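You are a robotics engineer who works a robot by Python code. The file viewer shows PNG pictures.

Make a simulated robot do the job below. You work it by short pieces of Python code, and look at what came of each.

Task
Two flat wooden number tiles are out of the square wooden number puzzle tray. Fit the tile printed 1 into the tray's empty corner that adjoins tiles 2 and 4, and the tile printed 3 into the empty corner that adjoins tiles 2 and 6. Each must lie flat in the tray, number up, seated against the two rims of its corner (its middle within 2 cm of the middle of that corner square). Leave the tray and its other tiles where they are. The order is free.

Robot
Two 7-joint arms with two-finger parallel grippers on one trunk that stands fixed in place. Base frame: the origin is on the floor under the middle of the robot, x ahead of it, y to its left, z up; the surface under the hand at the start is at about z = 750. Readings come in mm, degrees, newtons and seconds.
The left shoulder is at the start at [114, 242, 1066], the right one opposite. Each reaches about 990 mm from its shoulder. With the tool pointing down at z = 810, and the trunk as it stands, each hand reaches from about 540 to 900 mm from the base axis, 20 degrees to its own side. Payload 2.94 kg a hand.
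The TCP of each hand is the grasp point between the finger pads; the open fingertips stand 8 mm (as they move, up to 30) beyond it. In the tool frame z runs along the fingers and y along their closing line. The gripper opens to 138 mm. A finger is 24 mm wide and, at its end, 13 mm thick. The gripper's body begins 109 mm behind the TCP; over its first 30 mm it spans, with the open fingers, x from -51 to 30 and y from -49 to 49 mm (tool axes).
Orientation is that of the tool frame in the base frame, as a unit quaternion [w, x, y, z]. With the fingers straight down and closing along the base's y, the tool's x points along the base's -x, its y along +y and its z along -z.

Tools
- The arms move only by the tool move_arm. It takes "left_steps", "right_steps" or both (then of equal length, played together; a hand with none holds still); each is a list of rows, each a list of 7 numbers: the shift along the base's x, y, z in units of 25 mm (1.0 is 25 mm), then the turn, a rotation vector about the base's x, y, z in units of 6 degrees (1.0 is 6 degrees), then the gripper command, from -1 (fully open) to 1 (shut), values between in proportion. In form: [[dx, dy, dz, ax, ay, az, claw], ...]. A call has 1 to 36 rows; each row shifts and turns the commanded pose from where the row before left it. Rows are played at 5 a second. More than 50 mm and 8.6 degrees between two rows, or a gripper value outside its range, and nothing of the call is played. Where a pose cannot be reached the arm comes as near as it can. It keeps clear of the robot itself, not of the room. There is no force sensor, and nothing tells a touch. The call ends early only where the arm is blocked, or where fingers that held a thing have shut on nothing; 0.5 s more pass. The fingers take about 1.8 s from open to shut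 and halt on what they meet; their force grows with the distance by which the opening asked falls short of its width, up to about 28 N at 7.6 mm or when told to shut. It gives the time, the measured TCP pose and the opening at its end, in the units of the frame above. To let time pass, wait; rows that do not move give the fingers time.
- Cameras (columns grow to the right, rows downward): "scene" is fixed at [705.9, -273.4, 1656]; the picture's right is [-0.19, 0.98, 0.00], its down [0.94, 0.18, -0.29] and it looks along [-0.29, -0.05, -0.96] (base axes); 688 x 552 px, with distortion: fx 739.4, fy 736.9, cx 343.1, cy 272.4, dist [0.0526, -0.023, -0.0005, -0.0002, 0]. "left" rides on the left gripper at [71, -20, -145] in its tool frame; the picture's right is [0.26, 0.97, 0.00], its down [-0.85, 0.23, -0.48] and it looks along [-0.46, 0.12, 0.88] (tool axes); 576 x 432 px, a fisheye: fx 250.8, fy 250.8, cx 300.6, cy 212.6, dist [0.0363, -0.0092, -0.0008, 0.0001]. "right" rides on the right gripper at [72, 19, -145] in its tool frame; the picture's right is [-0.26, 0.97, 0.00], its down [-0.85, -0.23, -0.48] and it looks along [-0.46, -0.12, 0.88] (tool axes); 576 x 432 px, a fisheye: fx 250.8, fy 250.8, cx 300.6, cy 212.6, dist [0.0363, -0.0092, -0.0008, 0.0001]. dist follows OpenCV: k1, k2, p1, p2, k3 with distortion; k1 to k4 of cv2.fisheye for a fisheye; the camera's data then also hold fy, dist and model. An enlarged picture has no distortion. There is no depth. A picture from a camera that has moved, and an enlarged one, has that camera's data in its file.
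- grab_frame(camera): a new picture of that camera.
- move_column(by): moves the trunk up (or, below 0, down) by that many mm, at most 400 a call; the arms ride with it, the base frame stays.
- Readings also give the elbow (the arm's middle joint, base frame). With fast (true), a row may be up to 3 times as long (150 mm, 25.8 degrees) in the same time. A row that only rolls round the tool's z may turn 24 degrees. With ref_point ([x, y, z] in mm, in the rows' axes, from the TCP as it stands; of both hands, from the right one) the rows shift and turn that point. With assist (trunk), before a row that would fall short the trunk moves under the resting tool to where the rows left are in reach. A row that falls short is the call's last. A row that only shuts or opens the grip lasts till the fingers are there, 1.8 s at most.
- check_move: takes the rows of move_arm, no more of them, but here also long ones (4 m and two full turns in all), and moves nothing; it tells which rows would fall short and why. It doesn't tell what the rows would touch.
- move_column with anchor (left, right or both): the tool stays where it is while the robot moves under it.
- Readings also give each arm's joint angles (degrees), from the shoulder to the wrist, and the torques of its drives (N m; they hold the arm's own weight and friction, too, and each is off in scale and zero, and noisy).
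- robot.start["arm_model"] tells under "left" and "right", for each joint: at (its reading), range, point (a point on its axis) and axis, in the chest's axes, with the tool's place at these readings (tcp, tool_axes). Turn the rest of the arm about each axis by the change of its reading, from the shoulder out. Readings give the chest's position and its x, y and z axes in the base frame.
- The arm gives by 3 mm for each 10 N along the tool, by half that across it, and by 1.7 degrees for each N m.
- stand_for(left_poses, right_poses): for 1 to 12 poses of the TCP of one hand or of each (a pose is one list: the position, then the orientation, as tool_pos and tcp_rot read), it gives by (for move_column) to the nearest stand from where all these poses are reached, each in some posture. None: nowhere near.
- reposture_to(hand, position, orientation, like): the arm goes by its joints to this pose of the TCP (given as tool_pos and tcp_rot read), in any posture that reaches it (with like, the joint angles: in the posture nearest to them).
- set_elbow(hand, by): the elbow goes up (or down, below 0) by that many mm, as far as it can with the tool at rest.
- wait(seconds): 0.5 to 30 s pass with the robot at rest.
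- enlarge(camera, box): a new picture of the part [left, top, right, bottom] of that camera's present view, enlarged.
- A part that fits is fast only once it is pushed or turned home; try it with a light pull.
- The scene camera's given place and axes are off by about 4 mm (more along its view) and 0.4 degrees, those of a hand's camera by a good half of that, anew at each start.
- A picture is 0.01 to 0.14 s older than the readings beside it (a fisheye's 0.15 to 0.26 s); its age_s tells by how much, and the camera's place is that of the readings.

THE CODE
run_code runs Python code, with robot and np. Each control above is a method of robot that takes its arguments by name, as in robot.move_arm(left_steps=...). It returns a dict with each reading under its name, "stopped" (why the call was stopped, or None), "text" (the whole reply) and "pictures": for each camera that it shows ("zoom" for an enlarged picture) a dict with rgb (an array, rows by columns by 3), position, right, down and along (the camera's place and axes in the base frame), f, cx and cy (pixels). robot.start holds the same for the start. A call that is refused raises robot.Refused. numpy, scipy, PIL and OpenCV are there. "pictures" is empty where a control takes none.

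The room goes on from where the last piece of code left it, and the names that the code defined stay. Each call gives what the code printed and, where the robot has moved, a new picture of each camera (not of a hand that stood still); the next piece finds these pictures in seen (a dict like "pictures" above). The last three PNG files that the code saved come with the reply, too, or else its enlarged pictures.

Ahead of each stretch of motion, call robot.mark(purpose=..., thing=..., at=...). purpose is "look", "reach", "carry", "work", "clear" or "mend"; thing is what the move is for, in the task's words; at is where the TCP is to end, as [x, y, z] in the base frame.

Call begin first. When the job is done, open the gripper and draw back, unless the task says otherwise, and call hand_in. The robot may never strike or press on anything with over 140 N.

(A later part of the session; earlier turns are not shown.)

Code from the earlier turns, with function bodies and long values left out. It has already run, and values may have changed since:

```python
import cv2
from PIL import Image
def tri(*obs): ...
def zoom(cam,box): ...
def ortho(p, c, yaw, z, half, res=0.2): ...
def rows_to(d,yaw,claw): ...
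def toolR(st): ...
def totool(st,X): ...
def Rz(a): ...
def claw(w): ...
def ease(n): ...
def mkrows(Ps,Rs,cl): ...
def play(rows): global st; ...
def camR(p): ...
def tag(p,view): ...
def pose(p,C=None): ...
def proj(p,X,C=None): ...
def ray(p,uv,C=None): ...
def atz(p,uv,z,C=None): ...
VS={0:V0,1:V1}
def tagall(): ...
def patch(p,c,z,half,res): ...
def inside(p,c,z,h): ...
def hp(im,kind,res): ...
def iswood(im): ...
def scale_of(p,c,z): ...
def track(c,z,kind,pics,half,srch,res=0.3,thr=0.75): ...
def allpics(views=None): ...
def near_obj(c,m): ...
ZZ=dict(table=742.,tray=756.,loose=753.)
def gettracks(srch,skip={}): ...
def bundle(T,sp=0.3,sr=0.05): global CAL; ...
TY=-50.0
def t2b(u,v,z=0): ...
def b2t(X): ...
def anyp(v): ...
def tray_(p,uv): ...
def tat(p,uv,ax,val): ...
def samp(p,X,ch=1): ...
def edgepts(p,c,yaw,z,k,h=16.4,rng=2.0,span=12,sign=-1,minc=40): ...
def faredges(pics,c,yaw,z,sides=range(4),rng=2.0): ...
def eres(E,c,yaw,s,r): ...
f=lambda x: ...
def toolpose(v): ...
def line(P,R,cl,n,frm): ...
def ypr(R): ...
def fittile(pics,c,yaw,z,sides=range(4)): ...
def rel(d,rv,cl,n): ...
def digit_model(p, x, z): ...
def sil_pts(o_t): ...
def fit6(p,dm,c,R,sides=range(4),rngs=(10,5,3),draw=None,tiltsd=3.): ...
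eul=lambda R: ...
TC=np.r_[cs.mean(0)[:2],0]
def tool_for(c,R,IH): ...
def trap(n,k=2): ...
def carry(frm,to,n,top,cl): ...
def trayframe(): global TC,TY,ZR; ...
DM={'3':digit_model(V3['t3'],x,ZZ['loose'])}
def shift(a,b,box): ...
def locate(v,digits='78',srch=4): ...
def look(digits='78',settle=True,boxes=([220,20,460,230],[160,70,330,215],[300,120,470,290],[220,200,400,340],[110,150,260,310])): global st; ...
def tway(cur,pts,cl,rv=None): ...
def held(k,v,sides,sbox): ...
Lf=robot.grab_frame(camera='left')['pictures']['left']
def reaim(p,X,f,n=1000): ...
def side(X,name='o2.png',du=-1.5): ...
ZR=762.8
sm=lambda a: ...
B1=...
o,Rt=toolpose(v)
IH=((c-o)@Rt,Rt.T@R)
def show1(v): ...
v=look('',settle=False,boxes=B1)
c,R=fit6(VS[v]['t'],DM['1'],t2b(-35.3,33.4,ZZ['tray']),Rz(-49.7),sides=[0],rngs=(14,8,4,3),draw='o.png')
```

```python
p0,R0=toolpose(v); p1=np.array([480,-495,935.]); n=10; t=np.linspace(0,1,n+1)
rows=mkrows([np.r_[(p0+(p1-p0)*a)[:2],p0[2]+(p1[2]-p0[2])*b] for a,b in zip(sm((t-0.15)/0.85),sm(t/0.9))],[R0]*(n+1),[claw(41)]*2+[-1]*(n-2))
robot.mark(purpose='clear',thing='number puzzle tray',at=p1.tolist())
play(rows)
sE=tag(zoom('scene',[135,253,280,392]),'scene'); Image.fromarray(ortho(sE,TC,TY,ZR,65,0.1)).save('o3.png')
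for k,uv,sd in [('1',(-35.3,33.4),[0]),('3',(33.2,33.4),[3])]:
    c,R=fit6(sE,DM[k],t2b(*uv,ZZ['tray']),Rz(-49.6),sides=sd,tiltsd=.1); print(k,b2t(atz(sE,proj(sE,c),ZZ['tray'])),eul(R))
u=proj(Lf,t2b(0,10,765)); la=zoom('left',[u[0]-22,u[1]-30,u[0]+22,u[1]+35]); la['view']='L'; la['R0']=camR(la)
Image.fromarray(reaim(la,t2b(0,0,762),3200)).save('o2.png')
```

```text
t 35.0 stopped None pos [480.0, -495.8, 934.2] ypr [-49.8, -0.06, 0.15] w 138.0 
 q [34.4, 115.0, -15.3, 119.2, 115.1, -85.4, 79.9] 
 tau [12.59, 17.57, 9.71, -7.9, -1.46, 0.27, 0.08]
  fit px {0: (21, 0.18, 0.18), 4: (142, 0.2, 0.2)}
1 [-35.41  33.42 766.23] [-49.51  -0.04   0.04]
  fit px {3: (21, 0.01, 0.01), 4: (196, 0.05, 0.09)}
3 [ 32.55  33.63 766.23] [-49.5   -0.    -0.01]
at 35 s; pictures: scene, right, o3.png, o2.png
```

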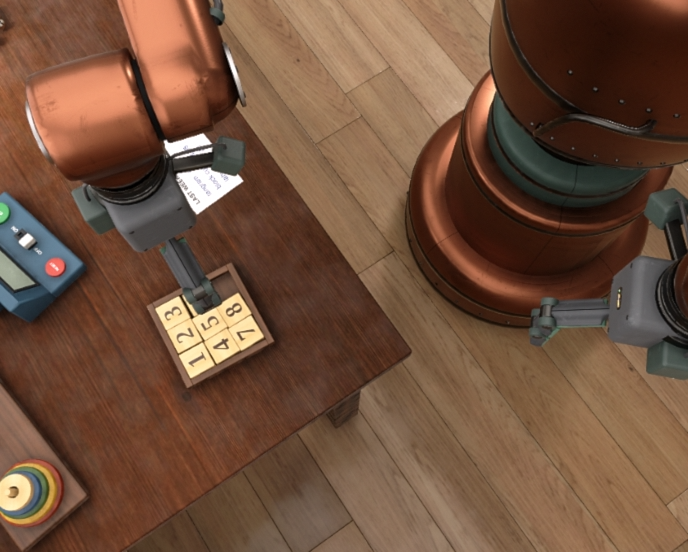

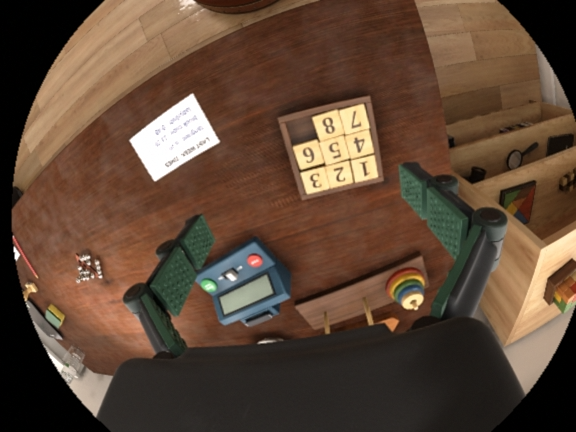

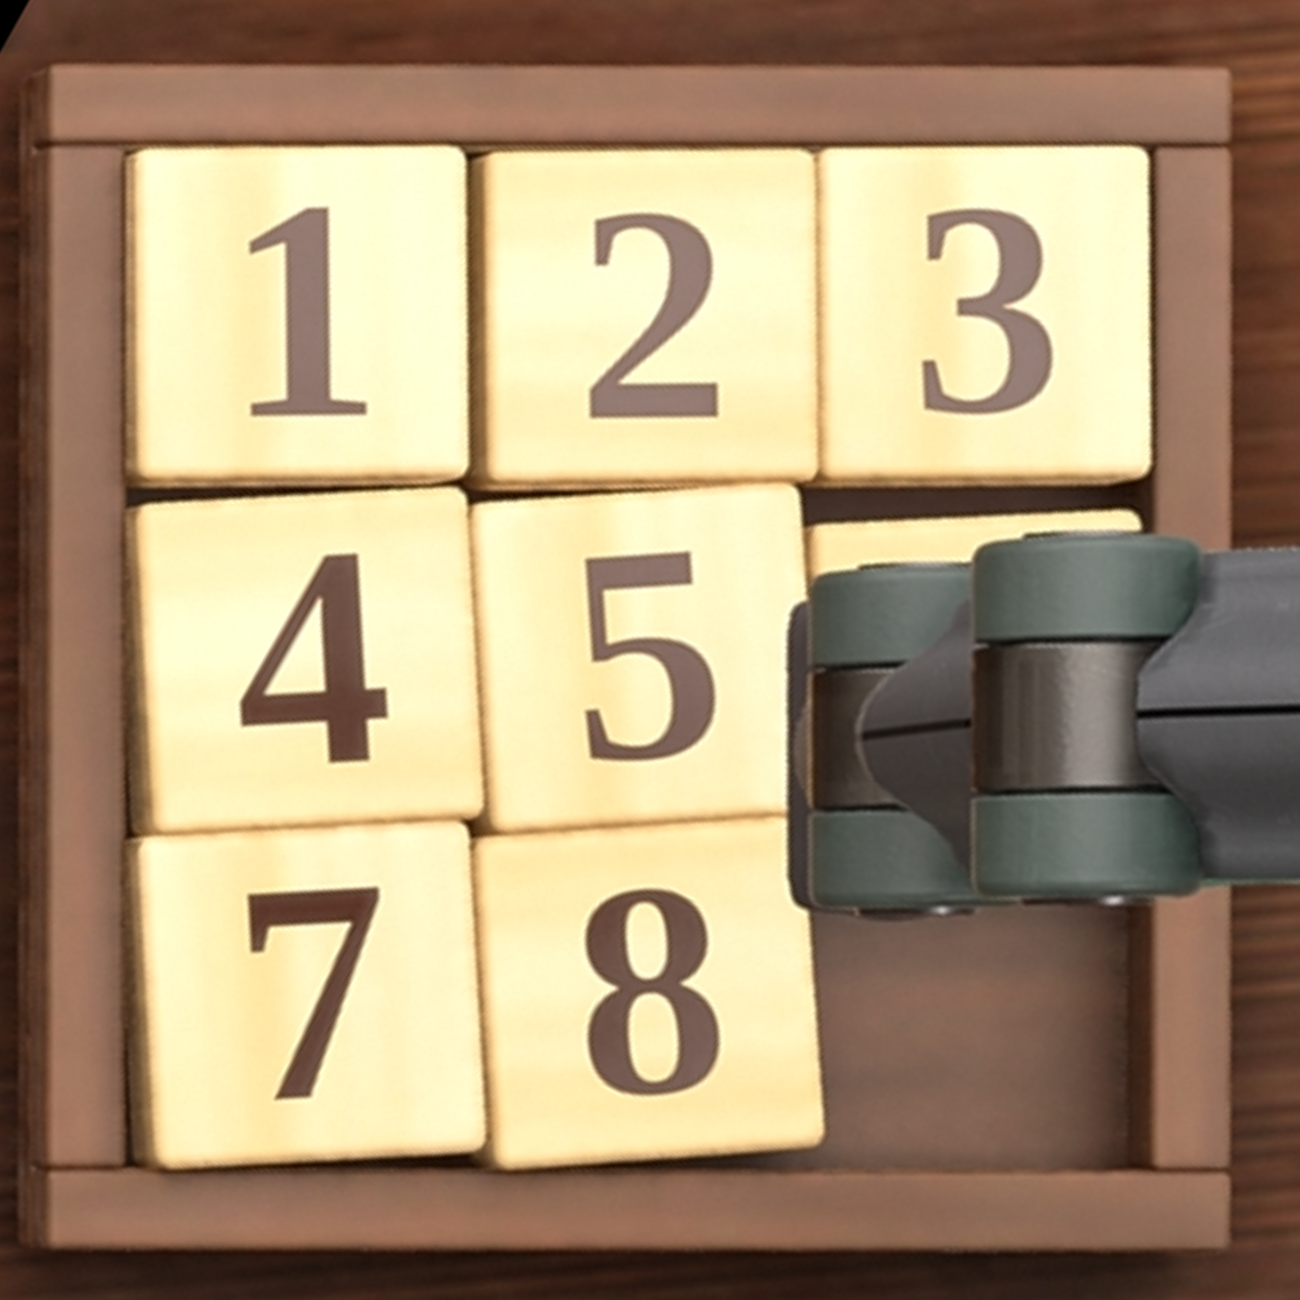

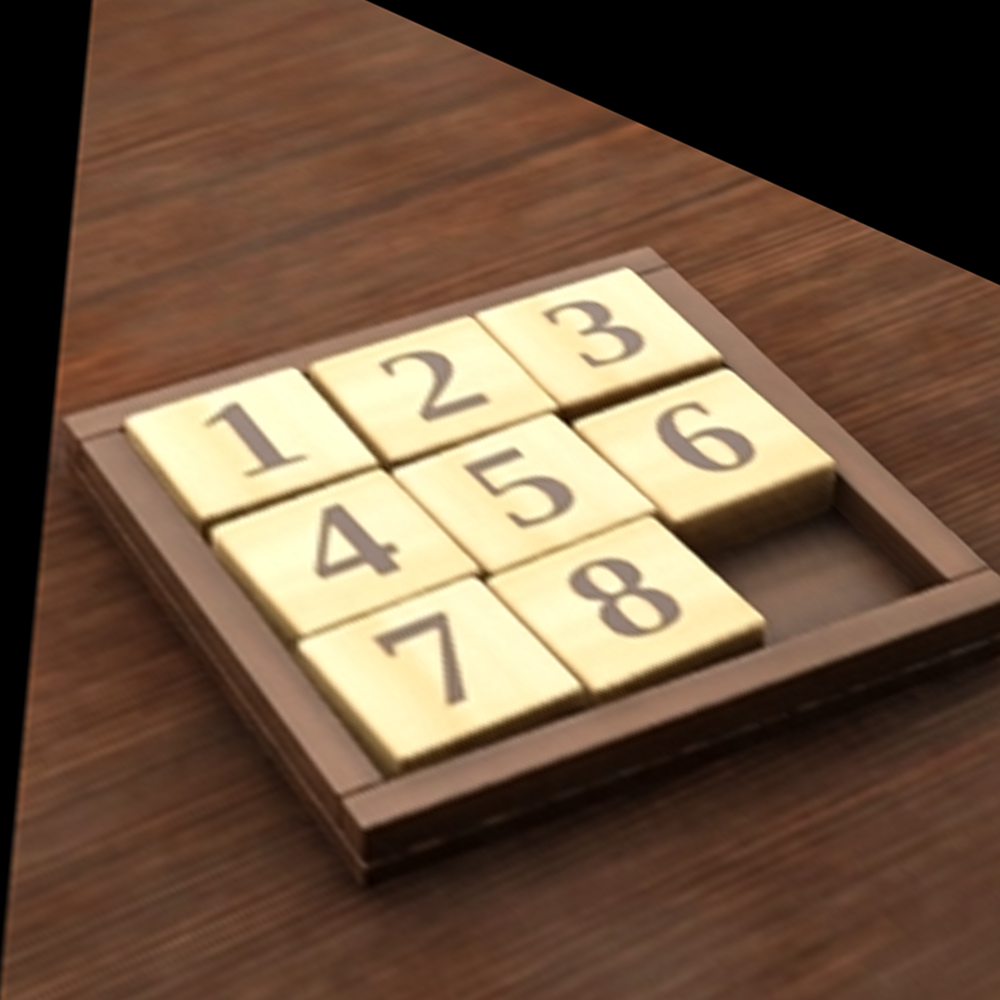

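Request:
hand_in()

```text
Handed in.
```

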